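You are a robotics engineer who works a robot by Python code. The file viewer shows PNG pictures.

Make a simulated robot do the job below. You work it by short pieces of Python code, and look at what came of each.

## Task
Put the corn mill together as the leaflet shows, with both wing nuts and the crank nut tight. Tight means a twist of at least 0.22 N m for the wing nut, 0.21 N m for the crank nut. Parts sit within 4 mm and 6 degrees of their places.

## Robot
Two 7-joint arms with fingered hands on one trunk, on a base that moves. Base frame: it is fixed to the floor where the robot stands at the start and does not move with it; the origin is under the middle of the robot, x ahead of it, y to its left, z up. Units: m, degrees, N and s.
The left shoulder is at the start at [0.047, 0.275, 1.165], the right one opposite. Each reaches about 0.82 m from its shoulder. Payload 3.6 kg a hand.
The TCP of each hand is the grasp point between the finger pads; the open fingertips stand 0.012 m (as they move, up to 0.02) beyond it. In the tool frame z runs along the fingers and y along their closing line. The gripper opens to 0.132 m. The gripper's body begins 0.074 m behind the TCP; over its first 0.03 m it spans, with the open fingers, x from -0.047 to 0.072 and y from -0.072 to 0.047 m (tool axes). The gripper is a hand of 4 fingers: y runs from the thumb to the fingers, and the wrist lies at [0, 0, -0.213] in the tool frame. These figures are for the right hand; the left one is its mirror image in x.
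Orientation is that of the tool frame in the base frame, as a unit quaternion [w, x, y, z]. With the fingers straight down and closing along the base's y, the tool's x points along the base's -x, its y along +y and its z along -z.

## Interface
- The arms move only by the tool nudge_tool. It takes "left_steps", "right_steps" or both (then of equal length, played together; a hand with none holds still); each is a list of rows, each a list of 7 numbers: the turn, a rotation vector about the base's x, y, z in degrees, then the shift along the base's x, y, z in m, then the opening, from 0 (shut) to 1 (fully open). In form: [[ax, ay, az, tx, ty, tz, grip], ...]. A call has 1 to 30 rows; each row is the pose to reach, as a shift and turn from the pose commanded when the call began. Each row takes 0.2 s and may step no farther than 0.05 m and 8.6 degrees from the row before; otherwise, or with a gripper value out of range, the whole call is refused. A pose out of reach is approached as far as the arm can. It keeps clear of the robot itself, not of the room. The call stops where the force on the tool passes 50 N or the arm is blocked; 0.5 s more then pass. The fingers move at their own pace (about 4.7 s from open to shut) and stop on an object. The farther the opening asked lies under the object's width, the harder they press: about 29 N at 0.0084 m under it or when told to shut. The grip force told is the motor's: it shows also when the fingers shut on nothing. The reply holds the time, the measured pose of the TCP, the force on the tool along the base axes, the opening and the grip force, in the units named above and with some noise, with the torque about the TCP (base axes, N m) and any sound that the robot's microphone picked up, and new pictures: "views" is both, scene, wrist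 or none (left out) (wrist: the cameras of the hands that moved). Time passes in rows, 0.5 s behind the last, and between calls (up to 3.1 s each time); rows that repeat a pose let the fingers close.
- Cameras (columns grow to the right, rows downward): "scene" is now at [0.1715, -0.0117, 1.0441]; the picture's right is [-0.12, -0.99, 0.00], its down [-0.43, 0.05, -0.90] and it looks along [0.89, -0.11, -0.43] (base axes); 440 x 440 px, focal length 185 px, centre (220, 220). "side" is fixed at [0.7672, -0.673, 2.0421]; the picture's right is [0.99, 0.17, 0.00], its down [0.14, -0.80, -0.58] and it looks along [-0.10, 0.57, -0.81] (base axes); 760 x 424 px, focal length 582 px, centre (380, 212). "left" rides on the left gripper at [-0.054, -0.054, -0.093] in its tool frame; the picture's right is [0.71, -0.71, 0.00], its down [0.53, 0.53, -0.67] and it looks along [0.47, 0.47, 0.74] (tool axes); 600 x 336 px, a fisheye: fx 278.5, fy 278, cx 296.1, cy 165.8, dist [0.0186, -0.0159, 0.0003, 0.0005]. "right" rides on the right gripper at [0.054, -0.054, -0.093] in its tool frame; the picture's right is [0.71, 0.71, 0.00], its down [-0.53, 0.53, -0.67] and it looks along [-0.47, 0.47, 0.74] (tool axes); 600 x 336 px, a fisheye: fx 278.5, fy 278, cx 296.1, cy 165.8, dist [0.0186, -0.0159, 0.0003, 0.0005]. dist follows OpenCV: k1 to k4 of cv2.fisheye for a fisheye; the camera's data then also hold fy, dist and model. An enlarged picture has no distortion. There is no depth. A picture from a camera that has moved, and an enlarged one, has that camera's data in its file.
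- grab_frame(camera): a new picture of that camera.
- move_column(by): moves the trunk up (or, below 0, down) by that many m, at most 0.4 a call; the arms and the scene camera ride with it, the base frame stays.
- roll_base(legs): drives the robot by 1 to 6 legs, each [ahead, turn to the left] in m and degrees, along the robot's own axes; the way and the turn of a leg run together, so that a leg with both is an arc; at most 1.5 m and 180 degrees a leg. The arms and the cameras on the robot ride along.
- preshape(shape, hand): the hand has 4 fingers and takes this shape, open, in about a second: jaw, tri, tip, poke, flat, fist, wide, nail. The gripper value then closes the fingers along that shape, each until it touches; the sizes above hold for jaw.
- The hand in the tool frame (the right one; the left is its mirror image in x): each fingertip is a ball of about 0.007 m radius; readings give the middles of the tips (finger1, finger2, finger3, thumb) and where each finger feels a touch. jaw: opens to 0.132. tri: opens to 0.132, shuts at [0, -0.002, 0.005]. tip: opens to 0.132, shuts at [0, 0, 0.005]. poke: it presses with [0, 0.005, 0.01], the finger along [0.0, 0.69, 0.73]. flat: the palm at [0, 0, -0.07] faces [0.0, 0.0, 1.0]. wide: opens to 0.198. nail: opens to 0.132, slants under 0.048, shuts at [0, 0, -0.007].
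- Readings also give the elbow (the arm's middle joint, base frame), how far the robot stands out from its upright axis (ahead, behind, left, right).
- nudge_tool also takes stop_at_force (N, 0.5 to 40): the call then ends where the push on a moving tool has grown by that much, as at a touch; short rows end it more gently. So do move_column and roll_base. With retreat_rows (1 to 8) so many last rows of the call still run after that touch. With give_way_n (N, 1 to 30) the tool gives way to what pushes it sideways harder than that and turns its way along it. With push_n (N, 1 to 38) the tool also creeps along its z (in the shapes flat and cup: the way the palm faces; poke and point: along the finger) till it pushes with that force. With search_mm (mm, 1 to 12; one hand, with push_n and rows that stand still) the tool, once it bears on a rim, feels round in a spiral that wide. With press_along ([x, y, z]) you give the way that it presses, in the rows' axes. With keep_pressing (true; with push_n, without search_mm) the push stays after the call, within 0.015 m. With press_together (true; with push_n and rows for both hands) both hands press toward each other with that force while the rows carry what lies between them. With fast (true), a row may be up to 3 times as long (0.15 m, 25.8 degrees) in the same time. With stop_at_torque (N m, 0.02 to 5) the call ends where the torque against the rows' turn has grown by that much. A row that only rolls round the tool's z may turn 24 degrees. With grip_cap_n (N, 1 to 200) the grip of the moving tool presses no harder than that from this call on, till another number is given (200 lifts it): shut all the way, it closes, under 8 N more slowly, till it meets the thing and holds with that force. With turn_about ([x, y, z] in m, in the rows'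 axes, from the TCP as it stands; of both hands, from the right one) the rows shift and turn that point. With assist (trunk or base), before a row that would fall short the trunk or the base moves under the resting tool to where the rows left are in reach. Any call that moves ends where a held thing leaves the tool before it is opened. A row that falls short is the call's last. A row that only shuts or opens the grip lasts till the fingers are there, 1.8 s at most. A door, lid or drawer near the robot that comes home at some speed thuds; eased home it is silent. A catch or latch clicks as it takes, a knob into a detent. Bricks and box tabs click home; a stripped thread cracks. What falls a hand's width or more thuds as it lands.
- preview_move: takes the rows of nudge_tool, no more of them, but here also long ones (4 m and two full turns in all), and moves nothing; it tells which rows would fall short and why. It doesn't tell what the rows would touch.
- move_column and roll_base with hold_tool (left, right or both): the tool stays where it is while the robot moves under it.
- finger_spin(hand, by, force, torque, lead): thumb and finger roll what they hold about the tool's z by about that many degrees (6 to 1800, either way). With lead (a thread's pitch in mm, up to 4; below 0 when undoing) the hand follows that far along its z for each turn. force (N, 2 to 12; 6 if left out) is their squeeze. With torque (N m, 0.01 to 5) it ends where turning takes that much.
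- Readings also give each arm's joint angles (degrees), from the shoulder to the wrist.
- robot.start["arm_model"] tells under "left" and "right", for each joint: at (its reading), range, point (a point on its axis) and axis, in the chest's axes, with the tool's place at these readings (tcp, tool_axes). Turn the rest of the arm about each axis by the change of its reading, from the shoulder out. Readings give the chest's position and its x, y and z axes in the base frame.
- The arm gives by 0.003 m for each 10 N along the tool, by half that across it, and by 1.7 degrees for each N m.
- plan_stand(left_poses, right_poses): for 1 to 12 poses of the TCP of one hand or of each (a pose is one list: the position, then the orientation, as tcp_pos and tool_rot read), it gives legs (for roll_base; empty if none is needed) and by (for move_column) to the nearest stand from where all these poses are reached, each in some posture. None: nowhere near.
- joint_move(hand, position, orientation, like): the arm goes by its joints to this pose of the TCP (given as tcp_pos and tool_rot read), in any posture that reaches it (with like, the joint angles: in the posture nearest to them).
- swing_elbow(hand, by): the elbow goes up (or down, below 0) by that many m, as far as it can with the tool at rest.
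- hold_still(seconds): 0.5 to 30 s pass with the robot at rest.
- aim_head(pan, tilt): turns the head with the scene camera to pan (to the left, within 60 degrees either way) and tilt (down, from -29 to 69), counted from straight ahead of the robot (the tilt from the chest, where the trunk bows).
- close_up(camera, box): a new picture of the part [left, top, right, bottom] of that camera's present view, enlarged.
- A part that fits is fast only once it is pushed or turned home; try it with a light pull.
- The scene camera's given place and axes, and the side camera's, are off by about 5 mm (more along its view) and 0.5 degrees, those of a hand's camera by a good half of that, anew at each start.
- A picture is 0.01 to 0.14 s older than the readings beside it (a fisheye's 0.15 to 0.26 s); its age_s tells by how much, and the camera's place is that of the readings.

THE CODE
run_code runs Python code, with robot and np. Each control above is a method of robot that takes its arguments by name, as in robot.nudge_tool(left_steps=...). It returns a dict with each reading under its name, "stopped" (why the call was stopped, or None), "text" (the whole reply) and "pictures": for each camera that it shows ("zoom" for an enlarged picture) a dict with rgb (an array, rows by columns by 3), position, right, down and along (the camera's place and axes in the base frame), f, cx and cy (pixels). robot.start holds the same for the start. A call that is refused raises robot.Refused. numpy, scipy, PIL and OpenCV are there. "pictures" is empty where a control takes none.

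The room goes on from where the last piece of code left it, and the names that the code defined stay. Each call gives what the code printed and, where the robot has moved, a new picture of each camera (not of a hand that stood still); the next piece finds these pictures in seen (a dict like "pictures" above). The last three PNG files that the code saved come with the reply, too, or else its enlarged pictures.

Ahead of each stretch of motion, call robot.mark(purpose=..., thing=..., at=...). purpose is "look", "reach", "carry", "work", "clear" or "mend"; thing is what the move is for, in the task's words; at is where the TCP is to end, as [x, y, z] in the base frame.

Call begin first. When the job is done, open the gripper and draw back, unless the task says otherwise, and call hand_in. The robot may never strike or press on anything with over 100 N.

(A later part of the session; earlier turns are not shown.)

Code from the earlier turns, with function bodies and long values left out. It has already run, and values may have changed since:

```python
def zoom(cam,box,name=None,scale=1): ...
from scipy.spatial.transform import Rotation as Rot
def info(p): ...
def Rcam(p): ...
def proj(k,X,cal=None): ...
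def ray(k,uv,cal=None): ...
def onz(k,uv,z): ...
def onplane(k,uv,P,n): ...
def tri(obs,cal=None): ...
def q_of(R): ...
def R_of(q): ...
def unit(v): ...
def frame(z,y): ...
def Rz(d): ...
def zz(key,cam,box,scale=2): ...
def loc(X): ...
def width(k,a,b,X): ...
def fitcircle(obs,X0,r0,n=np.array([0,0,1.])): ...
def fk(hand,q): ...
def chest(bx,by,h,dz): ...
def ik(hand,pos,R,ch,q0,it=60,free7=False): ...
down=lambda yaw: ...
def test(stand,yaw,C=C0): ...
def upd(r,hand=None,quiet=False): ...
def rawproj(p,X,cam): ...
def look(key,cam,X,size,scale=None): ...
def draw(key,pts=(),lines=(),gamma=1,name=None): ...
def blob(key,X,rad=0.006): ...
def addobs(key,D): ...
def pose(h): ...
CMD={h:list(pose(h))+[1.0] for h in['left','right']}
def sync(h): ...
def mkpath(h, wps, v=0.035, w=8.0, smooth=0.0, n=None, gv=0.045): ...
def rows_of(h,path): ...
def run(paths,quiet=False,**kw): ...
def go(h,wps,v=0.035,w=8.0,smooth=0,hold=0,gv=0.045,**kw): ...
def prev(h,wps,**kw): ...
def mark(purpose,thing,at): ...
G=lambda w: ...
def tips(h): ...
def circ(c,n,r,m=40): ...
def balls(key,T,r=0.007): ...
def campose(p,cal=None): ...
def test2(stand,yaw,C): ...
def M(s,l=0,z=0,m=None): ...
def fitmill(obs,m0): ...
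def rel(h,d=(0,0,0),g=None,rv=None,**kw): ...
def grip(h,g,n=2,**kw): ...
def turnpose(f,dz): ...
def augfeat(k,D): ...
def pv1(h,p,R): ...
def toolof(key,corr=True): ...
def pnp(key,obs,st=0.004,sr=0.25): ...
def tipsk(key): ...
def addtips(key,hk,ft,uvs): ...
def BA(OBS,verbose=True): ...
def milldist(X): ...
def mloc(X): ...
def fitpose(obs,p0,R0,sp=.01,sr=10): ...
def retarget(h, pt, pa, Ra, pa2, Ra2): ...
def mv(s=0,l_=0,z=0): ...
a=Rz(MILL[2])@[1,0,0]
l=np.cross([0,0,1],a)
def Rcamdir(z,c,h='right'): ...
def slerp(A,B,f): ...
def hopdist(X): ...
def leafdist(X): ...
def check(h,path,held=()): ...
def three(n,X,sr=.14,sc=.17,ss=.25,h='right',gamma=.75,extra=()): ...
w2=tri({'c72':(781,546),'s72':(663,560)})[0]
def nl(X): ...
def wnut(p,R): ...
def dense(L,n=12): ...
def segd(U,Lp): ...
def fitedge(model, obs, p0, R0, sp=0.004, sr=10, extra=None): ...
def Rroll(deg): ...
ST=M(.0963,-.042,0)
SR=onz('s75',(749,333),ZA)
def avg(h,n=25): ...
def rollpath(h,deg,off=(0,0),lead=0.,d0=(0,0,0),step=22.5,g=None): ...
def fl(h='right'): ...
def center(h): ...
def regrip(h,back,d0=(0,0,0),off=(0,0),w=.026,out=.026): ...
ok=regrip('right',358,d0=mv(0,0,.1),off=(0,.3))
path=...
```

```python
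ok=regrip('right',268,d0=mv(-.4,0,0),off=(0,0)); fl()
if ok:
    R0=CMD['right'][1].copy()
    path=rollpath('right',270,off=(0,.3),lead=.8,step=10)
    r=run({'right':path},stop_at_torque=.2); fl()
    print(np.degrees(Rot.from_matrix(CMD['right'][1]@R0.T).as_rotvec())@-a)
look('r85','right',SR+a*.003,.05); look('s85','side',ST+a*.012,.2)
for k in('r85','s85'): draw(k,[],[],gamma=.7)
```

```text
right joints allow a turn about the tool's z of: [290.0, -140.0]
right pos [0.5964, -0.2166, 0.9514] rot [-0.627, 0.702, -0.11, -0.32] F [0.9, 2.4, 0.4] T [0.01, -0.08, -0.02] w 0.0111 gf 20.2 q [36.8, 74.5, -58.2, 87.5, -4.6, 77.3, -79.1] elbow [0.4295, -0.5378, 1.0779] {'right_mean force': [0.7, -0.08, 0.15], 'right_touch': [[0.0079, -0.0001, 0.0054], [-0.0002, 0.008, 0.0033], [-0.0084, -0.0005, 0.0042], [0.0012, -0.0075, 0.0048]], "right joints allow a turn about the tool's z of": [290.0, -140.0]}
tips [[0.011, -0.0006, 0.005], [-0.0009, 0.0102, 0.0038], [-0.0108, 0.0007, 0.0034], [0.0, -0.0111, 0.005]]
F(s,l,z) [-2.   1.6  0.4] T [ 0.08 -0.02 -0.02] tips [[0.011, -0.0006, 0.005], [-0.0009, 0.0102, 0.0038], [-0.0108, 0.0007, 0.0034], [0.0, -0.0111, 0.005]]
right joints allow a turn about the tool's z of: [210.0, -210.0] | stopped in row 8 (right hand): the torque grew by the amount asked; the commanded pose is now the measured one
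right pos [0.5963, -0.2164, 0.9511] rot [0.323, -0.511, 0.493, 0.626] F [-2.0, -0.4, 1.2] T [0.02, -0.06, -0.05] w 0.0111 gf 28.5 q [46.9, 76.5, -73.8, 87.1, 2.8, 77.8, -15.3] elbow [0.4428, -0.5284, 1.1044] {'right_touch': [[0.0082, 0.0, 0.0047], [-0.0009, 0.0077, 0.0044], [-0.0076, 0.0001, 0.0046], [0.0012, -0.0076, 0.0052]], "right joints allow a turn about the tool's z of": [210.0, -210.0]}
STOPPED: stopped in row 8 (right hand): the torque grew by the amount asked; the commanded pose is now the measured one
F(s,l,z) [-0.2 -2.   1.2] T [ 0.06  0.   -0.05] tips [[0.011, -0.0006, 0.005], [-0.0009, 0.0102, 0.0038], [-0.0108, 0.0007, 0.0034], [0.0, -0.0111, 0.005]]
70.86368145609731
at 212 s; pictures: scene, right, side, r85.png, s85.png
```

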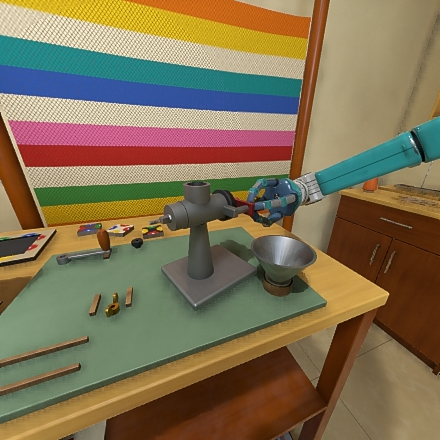

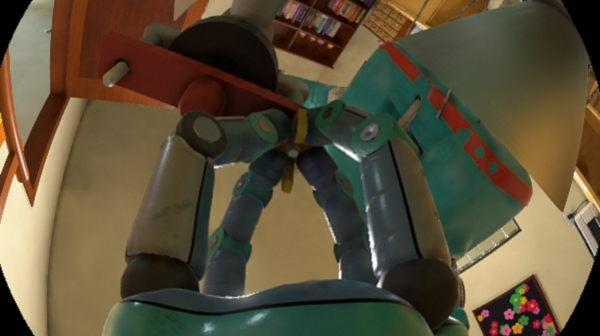

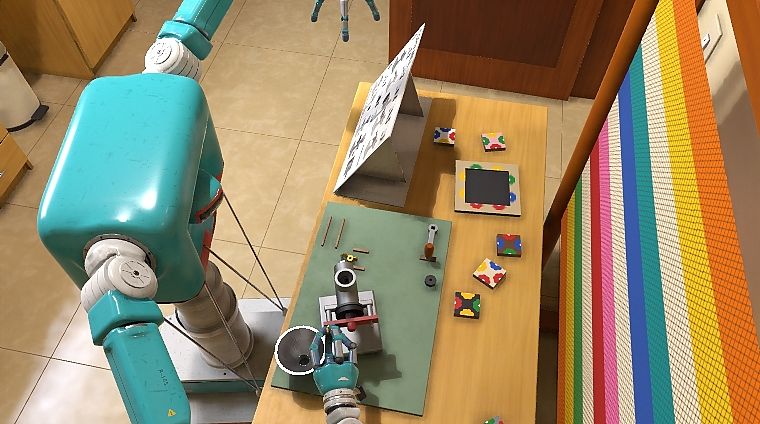

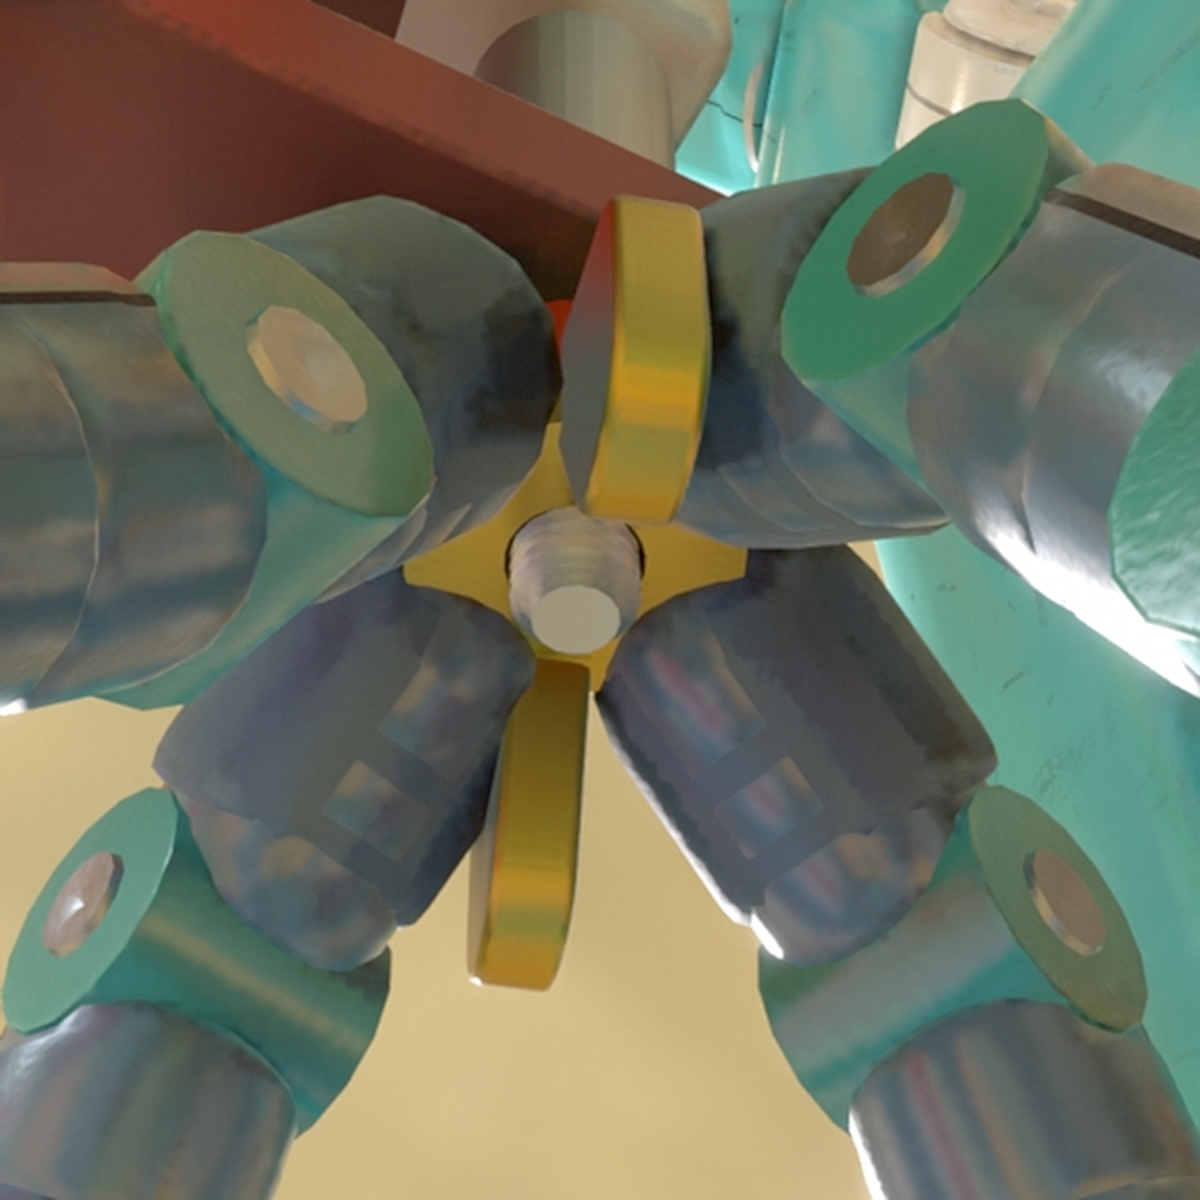

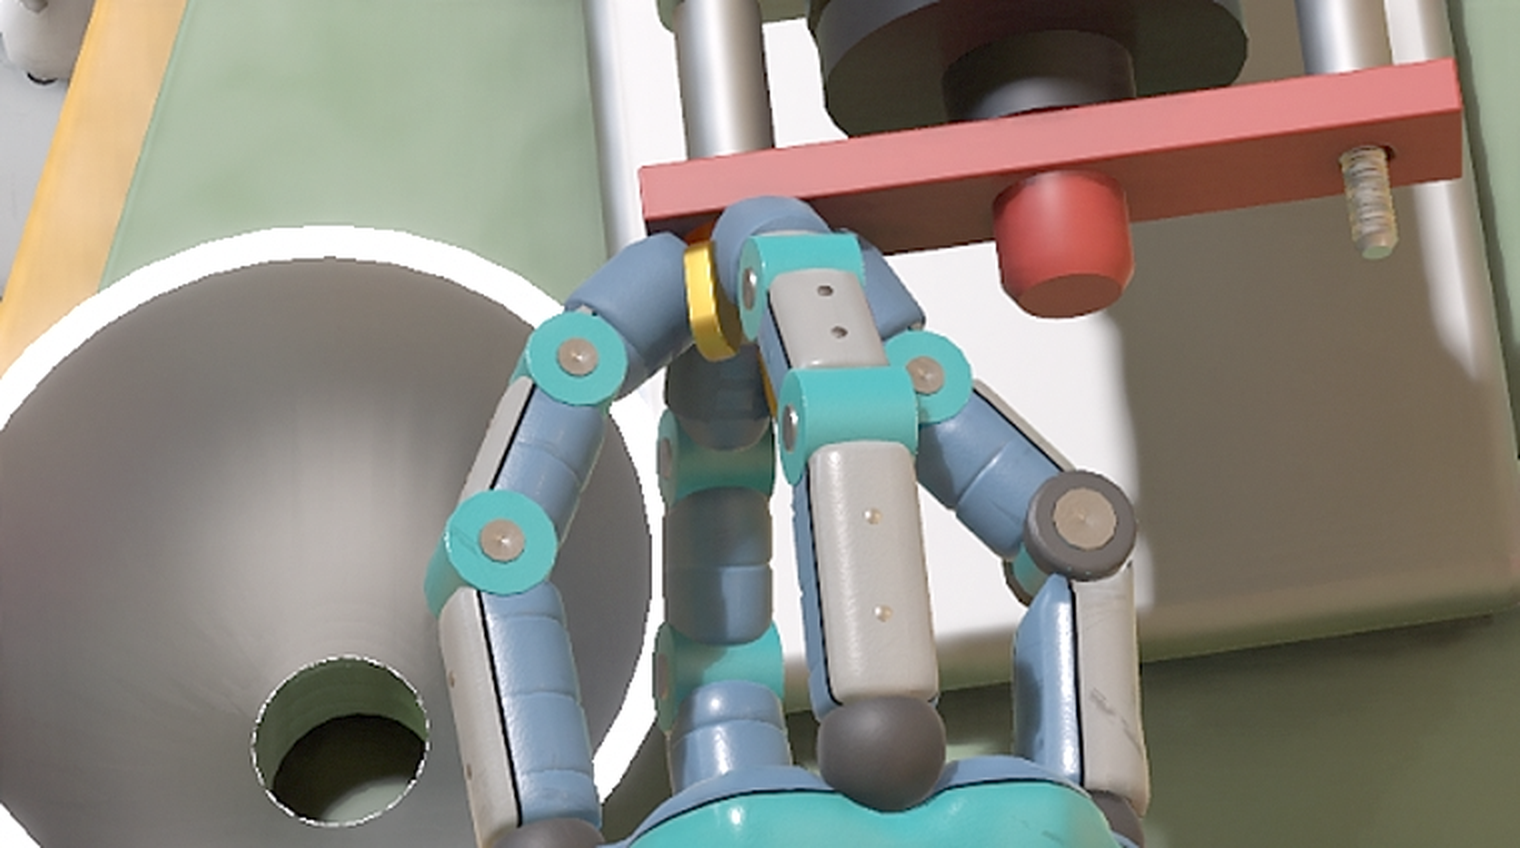

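```python
R0=CMD['right'][1].copy()
path=rollpath('right',12,off=(0,0),lead=1,step=2,d0=mv(0,-.2,.1))
r=run({'right':path},stop_at_torque=.32); fl()
print(np.degrees(Rot.from_matrix(pose('right')[1]@R0.T).as_rotvec())@-a)
look('r86','right',SR+a*.003,.05); draw('r86',gamma=.7)
```

```text
right joints allow a turn about the tool's z of: [200.0, -220.0]
right pos [0.5961, -0.2164, 0.9509] rot [0.26, -0.456, 0.542, 0.656] F [1.0, 1.2, -0.9] T [0.09, -0.31, 0.0] w 0.0112 gf 29.2 q [48.1, 76.9, -76.0, 87.4, 4.1, 77.7, -4.8] elbow [0.4425, -0.5281, 1.1096] {'right_touch': [[0.0077, 0.0009, 0.0038], [-0.0019, 0.0077, 0.0042], [-0.0074, -0.0012, 0.0041], [0.0009, -0.0077, 0.0043]], "right joints allow a turn about the tool's z of": [200.0, -220.0]}
F(s,l,z) [-0.8  1.3 -0.9] T [ 0.32 -0.01  0.  ] tips [[0.0112, -0.0004, 0.004], [-0.0009, 0.0102, 0.0038], [-0.0108, 0.0007, 0.0034], [0.0, -0.0111, 0.005]]
11.626037868905758
at 215 s; pictures: scene, right, side, r86.png
```

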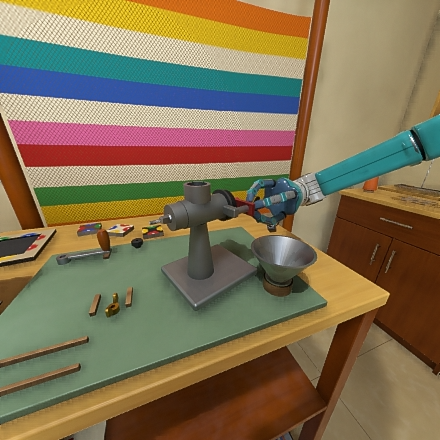

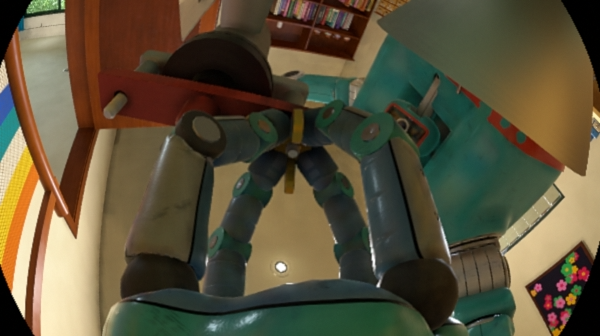

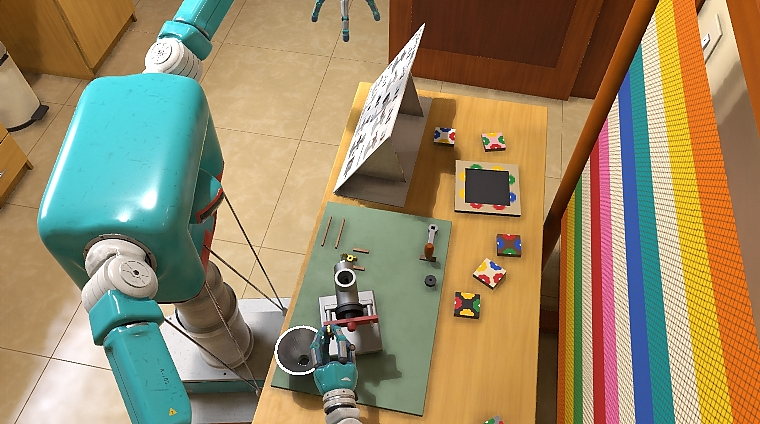

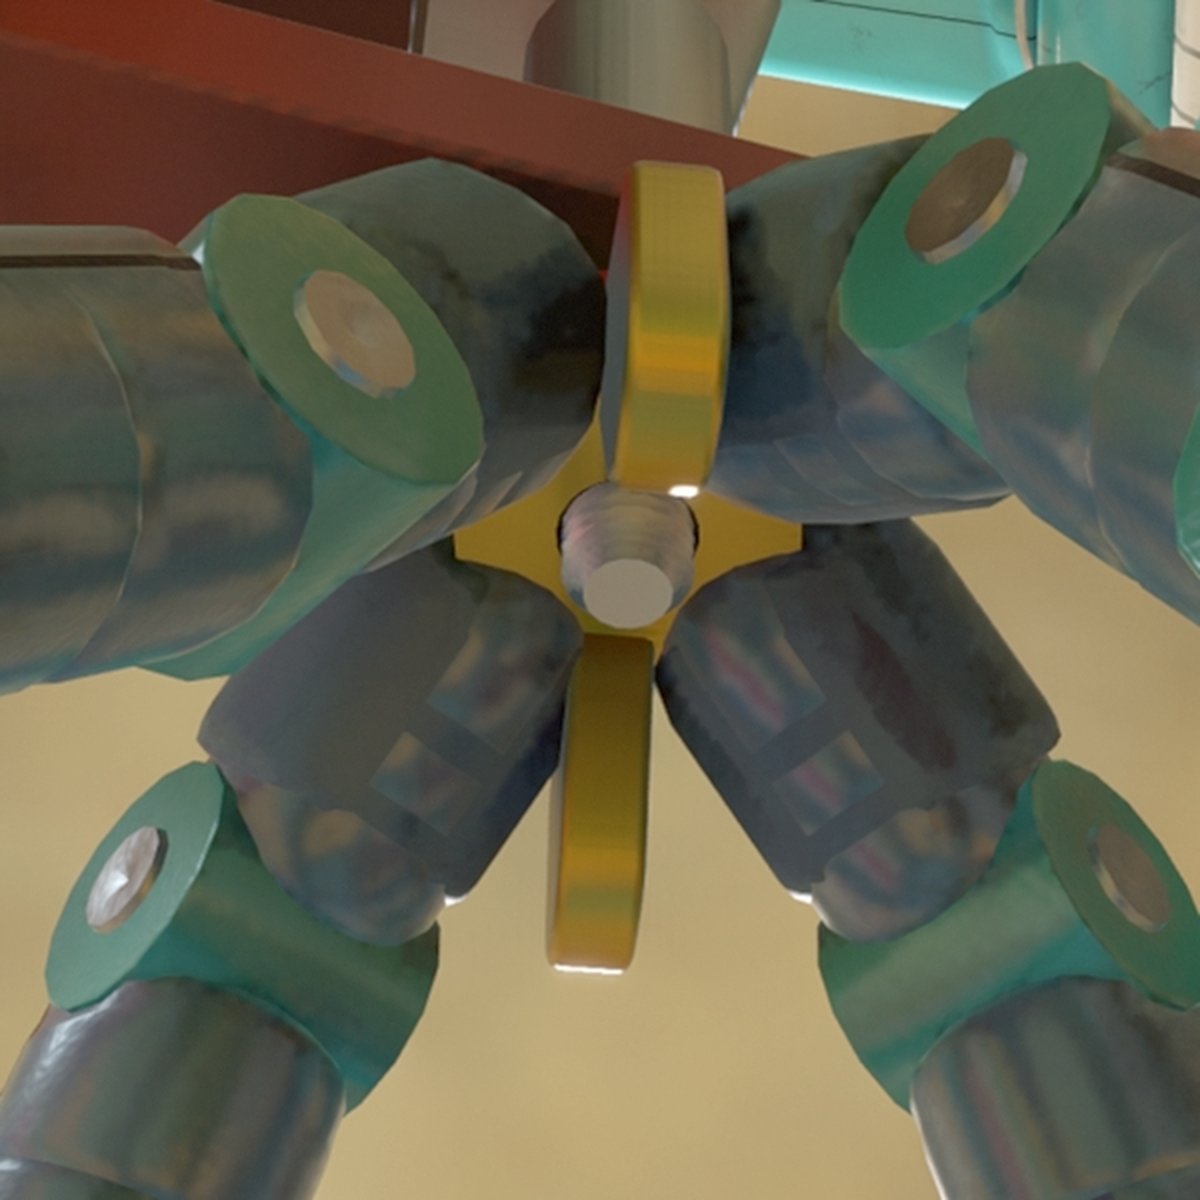

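```python
path=rollpath('right',4,step=2)
r=run({'right':path},stop_at_torque=.12); fl(); print(r.get('sound'))
# sticks by w2
for k,uvs in {'c72':[(908,523),(964,513),(978,349),(934,354),(541,611),(602,597),(655,420),(606,427)]}.items():
    print([np.round((onz(k,uv,.817)-w2)[:2]*1000,1) for uv in uvs])
print(tri({'c72':(978,350),'s72':(845,702)}),tri({'c72':(934,354),'s72':(848,675)}),tri({'c72':(602,598),'s72':(697,458)}))
pn2,Rn2=fitedge(wnut,[('c72',2,[(759,549),(804,542),(785,530),(778,563)]),('s72',2,[(648,560),(679,560),(663,546),(663,573)]),('c72',4,[(839,465),(832,435)]),('c72',3,[(781,445),(783,490)]),('c72',5,[(706,600),(715,635)]),('s72',4,[(750,604),(720,595)]),('s72',6,[(577,537),(600,556)])],w2-[0,0,.0103],Rz(-12),sr=5)
print(pn2,np.degrees(np.arctan2(Rn2[1,0],Rn2[0,0])),Rn2[:,2])
draw('c72',[],wnut(pn2,Rn2),gamma=.7); draw('s72',[],wnut(pn2,Rn2),gamma=.7)
```

```text
right joints allow a turn about the tool's z of: [200.0, -220.0]
right pos [0.5946, -0.2161, 0.9517] rot [0.236, -0.438, 0.556, 0.666] F [1.5, 1.9, 0.3] T [0.07, -0.25, -0.05] w 0.0112 gf 28.7 q [48.7, 76.8, -76.8, 87.1, 4.3, 78.0, -1.2] elbow [0.4433, -0.5233, 1.1093] {'right_touch': [[0.0074, 0.0017, 0.0039], [-0.0011, 0.0082, 0.0036], [-0.0084, 0.0, 0.0044], [-0.0003, -0.0076, 0.0037]], "right joints allow a turn about the tool's z of": [200.0, -220.0]}
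F(s,l,z) [-1.3  2.   0.3] T [ 0.26 -0.01 -0.05] tips [[0.0099, 0.0002, 0.0039], [-0.0009, 0.0102, 0.0038], [-0.0126, -0.0005, 0.0044], [0.0, -0.0111, 0.005]]
None
[array([  1.5, -16.8]), array([  0.4, -25. ]), array([ 40.1, -25.6]), array([ 41.6, -18.4]), array([ 3.3, 33.3]), array([ 2.9, 25.3]), array([41.5, 24.7]), array([42.7, 32.1])]
(array([0.6213, 0.0116, 0.8171]), [0.7, 0.7]) (array([0.6211, 0.0178, 0.8182]), [0.0, 0.0]) (array([0.5828, 0.0615, 0.8179]), [0.1, 0.1])
edge res [ 0.1 -0.2  0.2  0.2 -0.  -0.3 -0.5  0.2  0.  -0.   0.1 -0.1  0.1 -0.
  0.4 -1.   0.5 -0.1]
sd [0.43 0.27 0.27] [1.04 1.9  0.38]
[0.5808 0.0368 0.8098] -12.135560505533835 [ 0.0429 -0.0079  0.999 ]
at 216 s; pictures: scene, right, side, c72.png, s72.png
```

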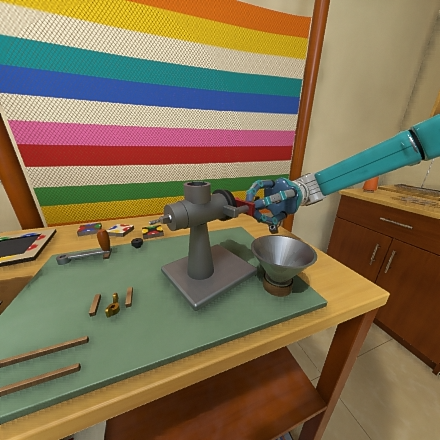

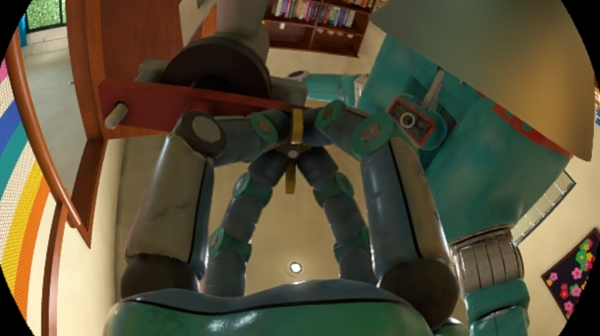

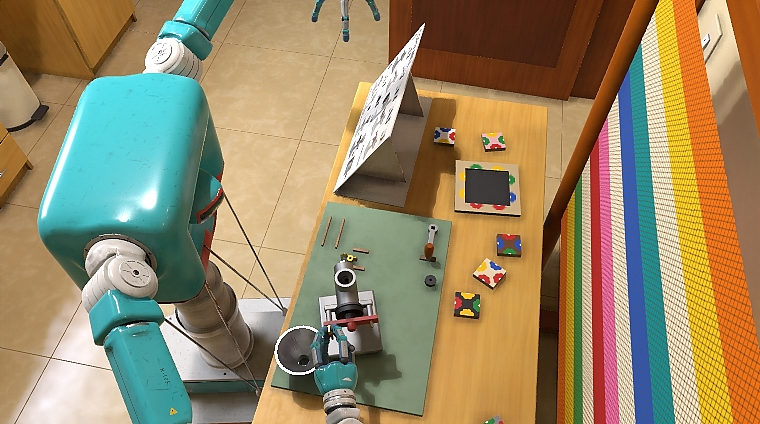

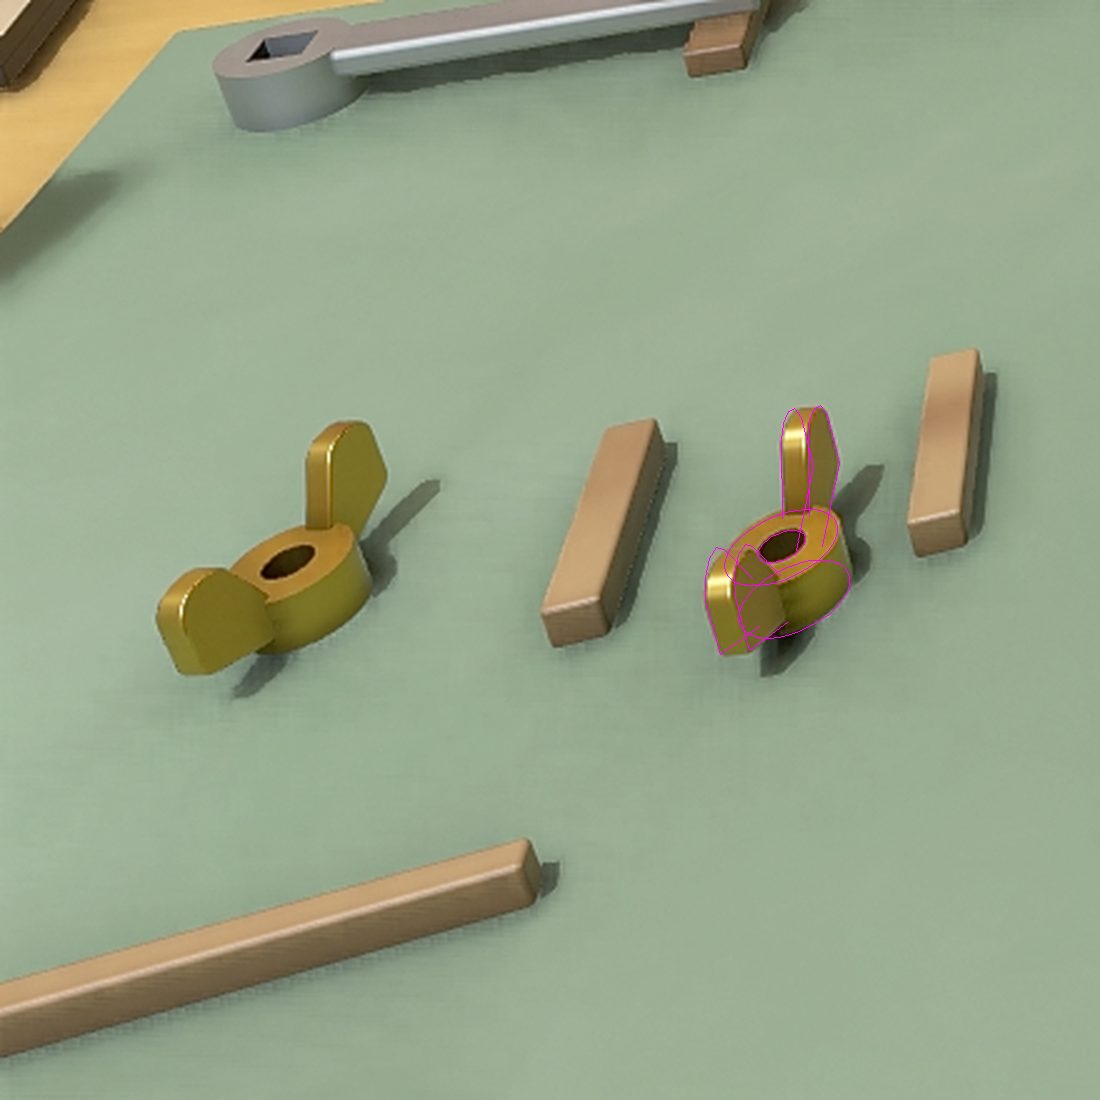

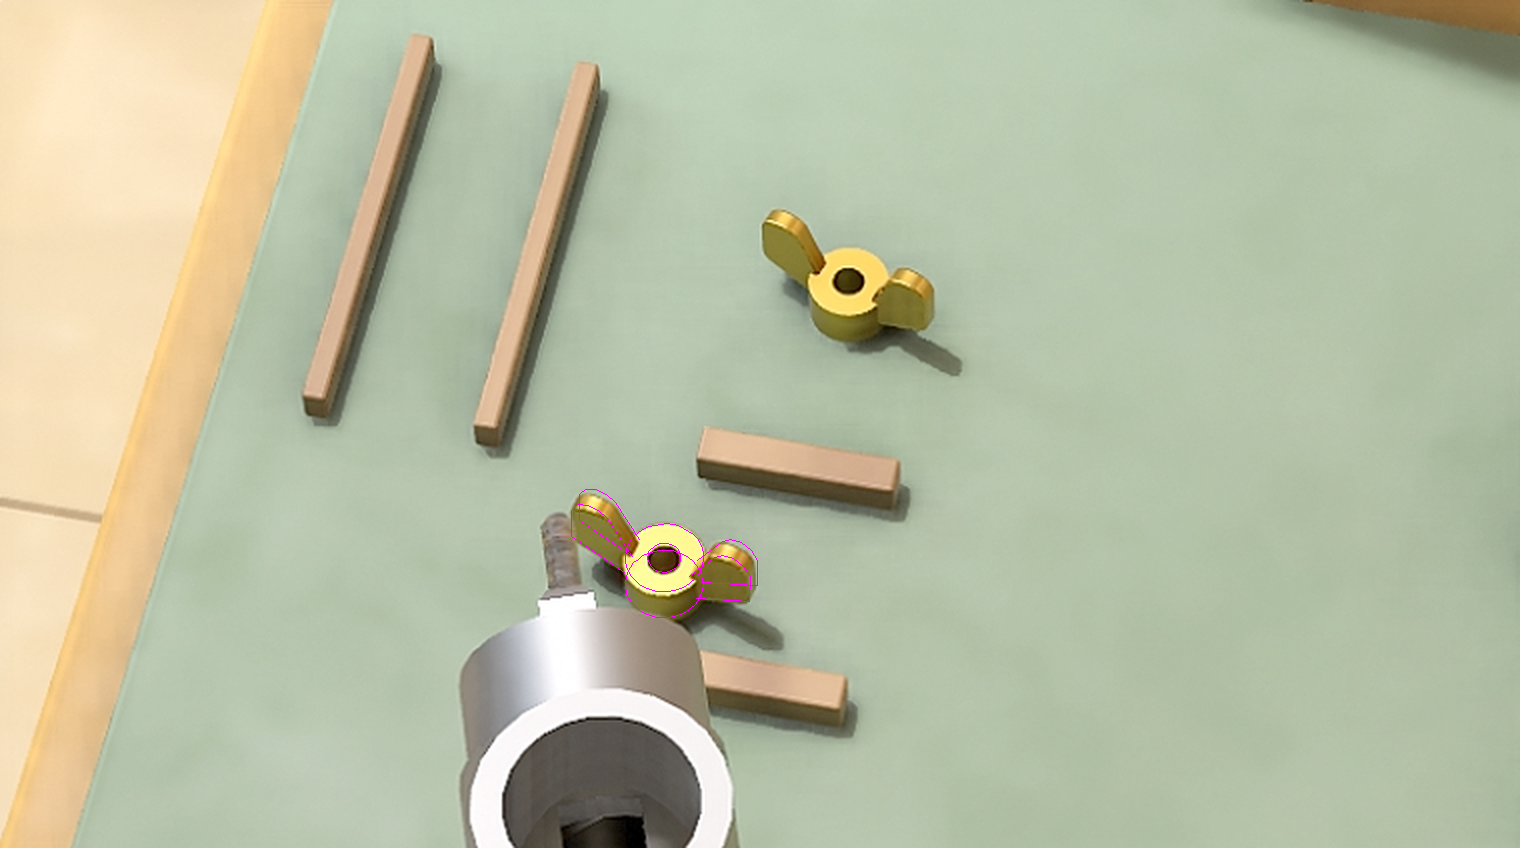

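```python
look('r87','right',SR+a*.003,.05); draw('r87',gamma=.7)
look('s87','side',ST+a*.012,.2); draw('s87',gamma=.7)
def wingang(k,u1,u2,s=.1045):
    A=onplane(k,u1,M(s),a);B=onplane(k,u2,M(s),a); d=B-A
    return np.degrees(np.arctan2(d@l,d[2]))
print(wingang('r85',(628,515),(513,985)),wingang('r86',(657,485),(590,968)))
```

```text
-17.633696997428704 -10.352714289159392
at 216 s; pictures: r87.png, s87.png
```

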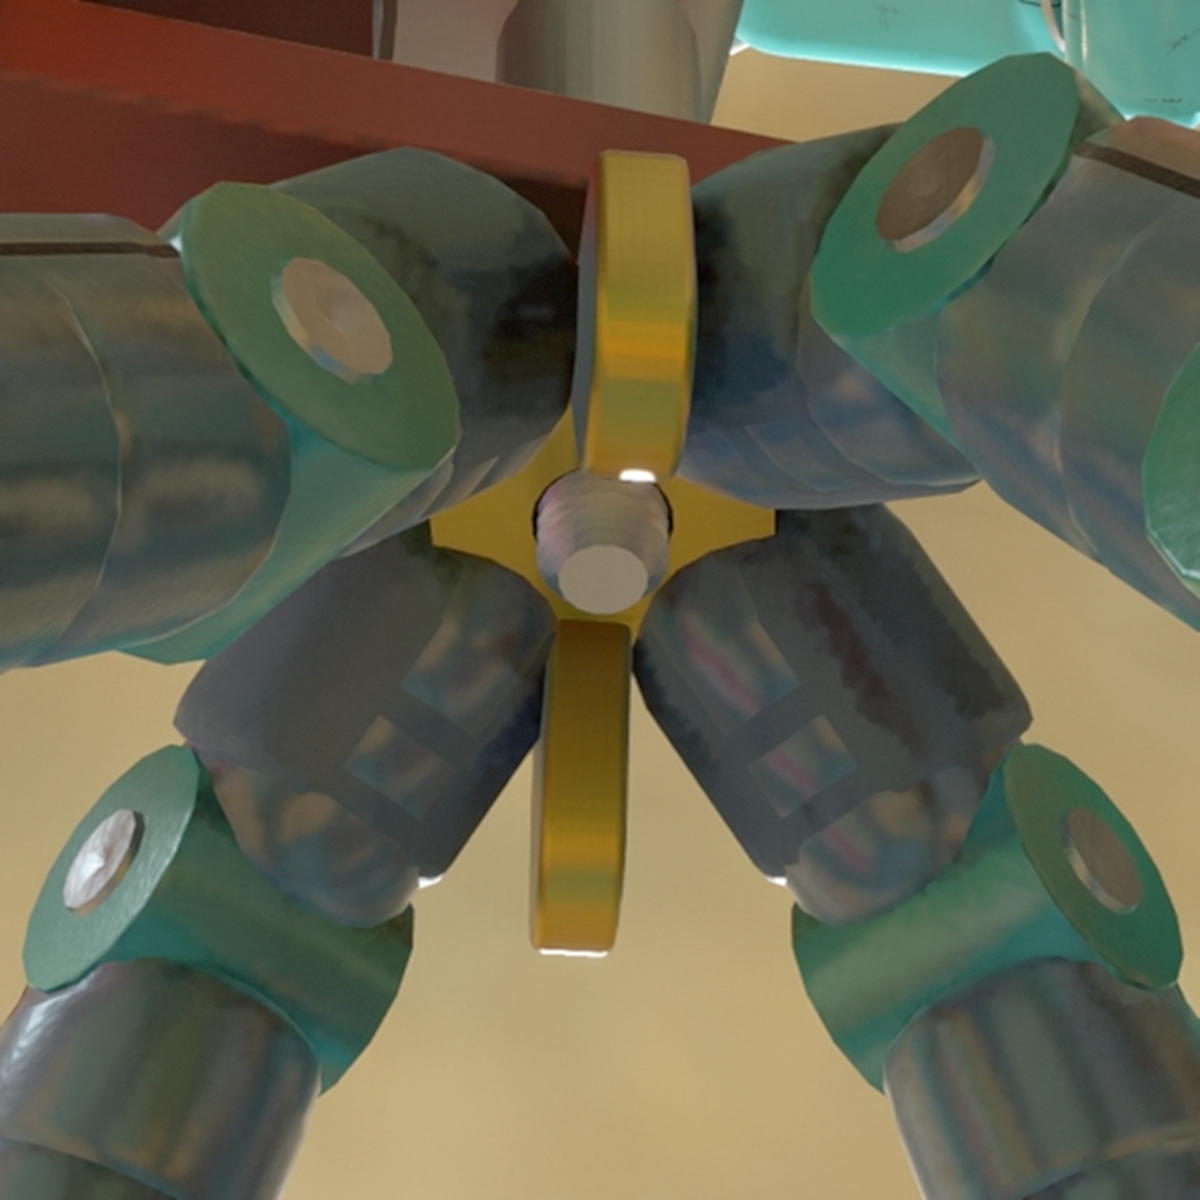

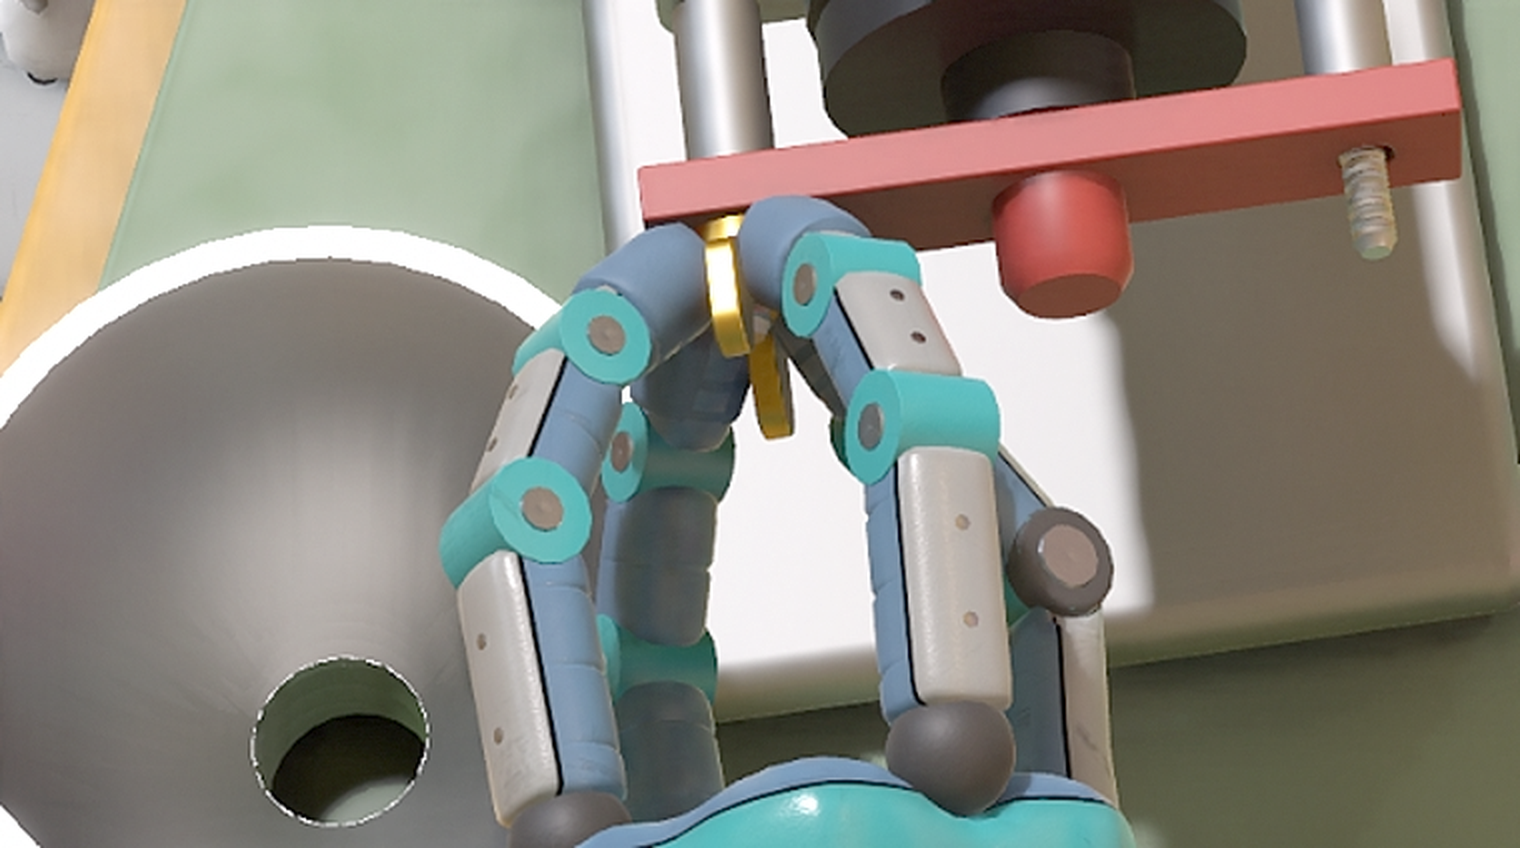

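```python
print(wingang('r87',(631,472),(572,950)))
path=rollpath('right',18,step=3,d0=mv(-.1,.2,0))
r=run({'right':path},stop_at_torque=.25); fl()
look('r88','right',SR+a*.003,.05); draw('r88',gamma=.7)
```

```text
-7.1364775167757015
right joints allow a turn about the tool's z of: [180.0, -240.0]
right pos [0.5948, -0.2161, 0.9521] rot [0.126, -0.341, 0.62, 0.695] F [1.4, 1.4, 0.8] T [0.0, -0.17, -0.02] w 0.0111 gf 28.9 q [51.0, 77.3, -80.3, 87.5, 6.0, 77.8, 16.0] elbow [0.4472, -0.5254, 1.1157] {'right_touch': [[0.008, -0.0007, 0.0053], [-0.0001, 0.0083, 0.0046], [-0.0067, 0.0011, 0.0043], [0.0002, -0.0079, 0.0048]], "right joints allow a turn about the tool's z of": [180.0, -240.0]}
F(s,l,z) [-0.9  1.8  0.8] T [ 0.16 -0.05 -0.02] tips [[0.0111, 0.0, 0.0041], [-0.0009, 0.0102, 0.0038], [-0.0113, 0.0003, 0.0038], [0.0, -0.0111, 0.005]]
at 218 s; pictures: scene, right, side, r88.png
```

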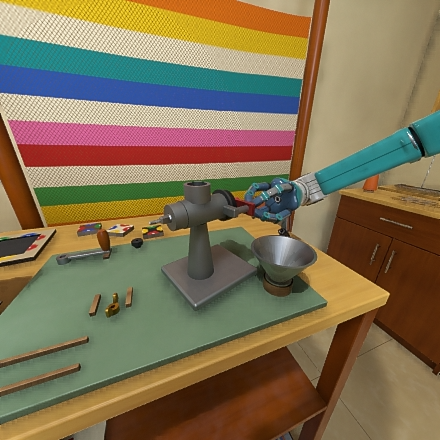

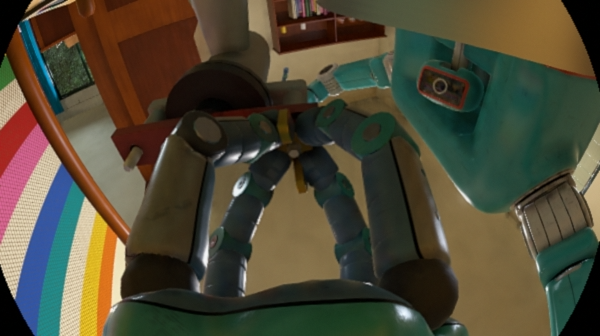

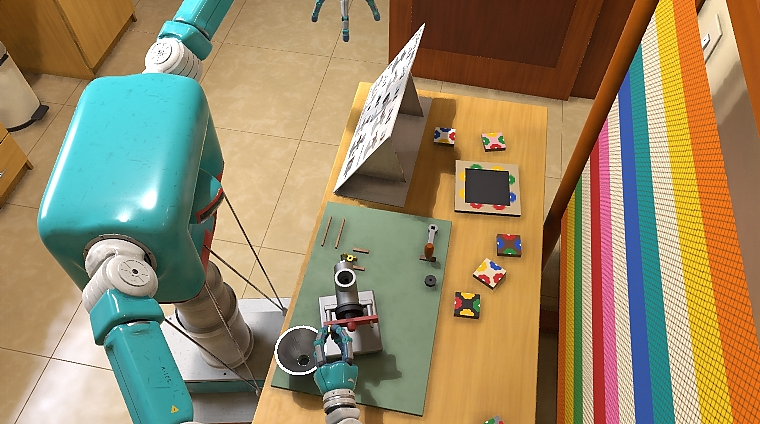

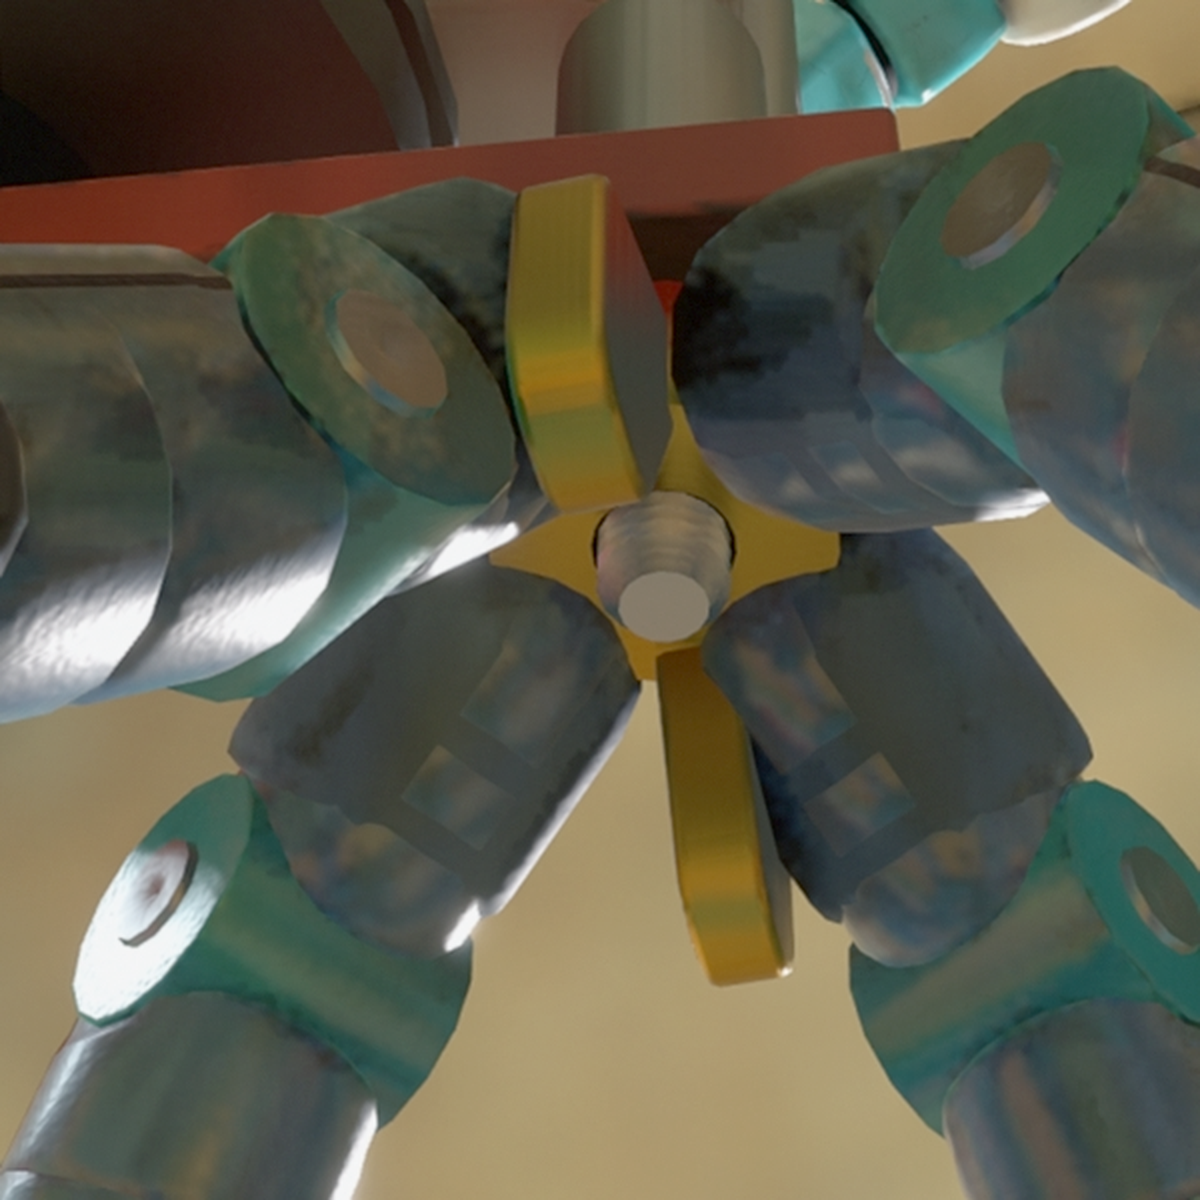

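```python
print(wingang('r88',(598,506),(745,980)))
R0=CMD['right'][1].copy()
path=rollpath('right',30,step=2.5)
r=run({'right':path},stop_at_torque=.21); fl()
print(np.degrees(Rot.from_matrix(pose('right')[1]@R0.T).as_rotvec())@-a)
look('r89','right',SR+a*.003,.05); draw('r89',gamma=.7)
```

```text
-6.824593283446025
right joints allow a turn about the tool's z of: [180.0, -250.0] | stopped in row 4 (right hand): the torque grew by the amount asked; the commanded pose is now the measured one
right pos [0.5947, -0.216, 0.952] rot [0.106, -0.32, 0.632, 0.698] F [1.5, 0.0, 0.5] T [0.01, -0.17, -0.08] w 0.0112 gf 28.5 q [51.2, 77.4, -80.7, 87.6, 6.4, 77.6, 19.3] elbow [0.4475, -0.5271, 1.1158] {'right_touch': [[0.008, -0.0003, 0.0041], [-0.0011, 0.0079, 0.004], [-0.0079, 0.0015, 0.0039], [0.0013, -0.0085, 0.0051]], "right joints allow a turn about the tool's z of": [180.0, -250.0]}
STOPPED: stopped in row 4 (right hand): the torque grew by the amount asked; the commanded pose is now the measured one
F(s,l,z) [0.5 1.4 0.5] T [ 0.16 -0.04 -0.08] tips [[0.0108, -0.0011, 0.0037], [-0.0009, 0.0102, 0.0038], [-0.0113, 0.0003, 0.0038], [-0.0006, -0.0104, 0.0044]]
3.8321672164897773
at 219 s; pictures: scene, right, side, r89.png
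```

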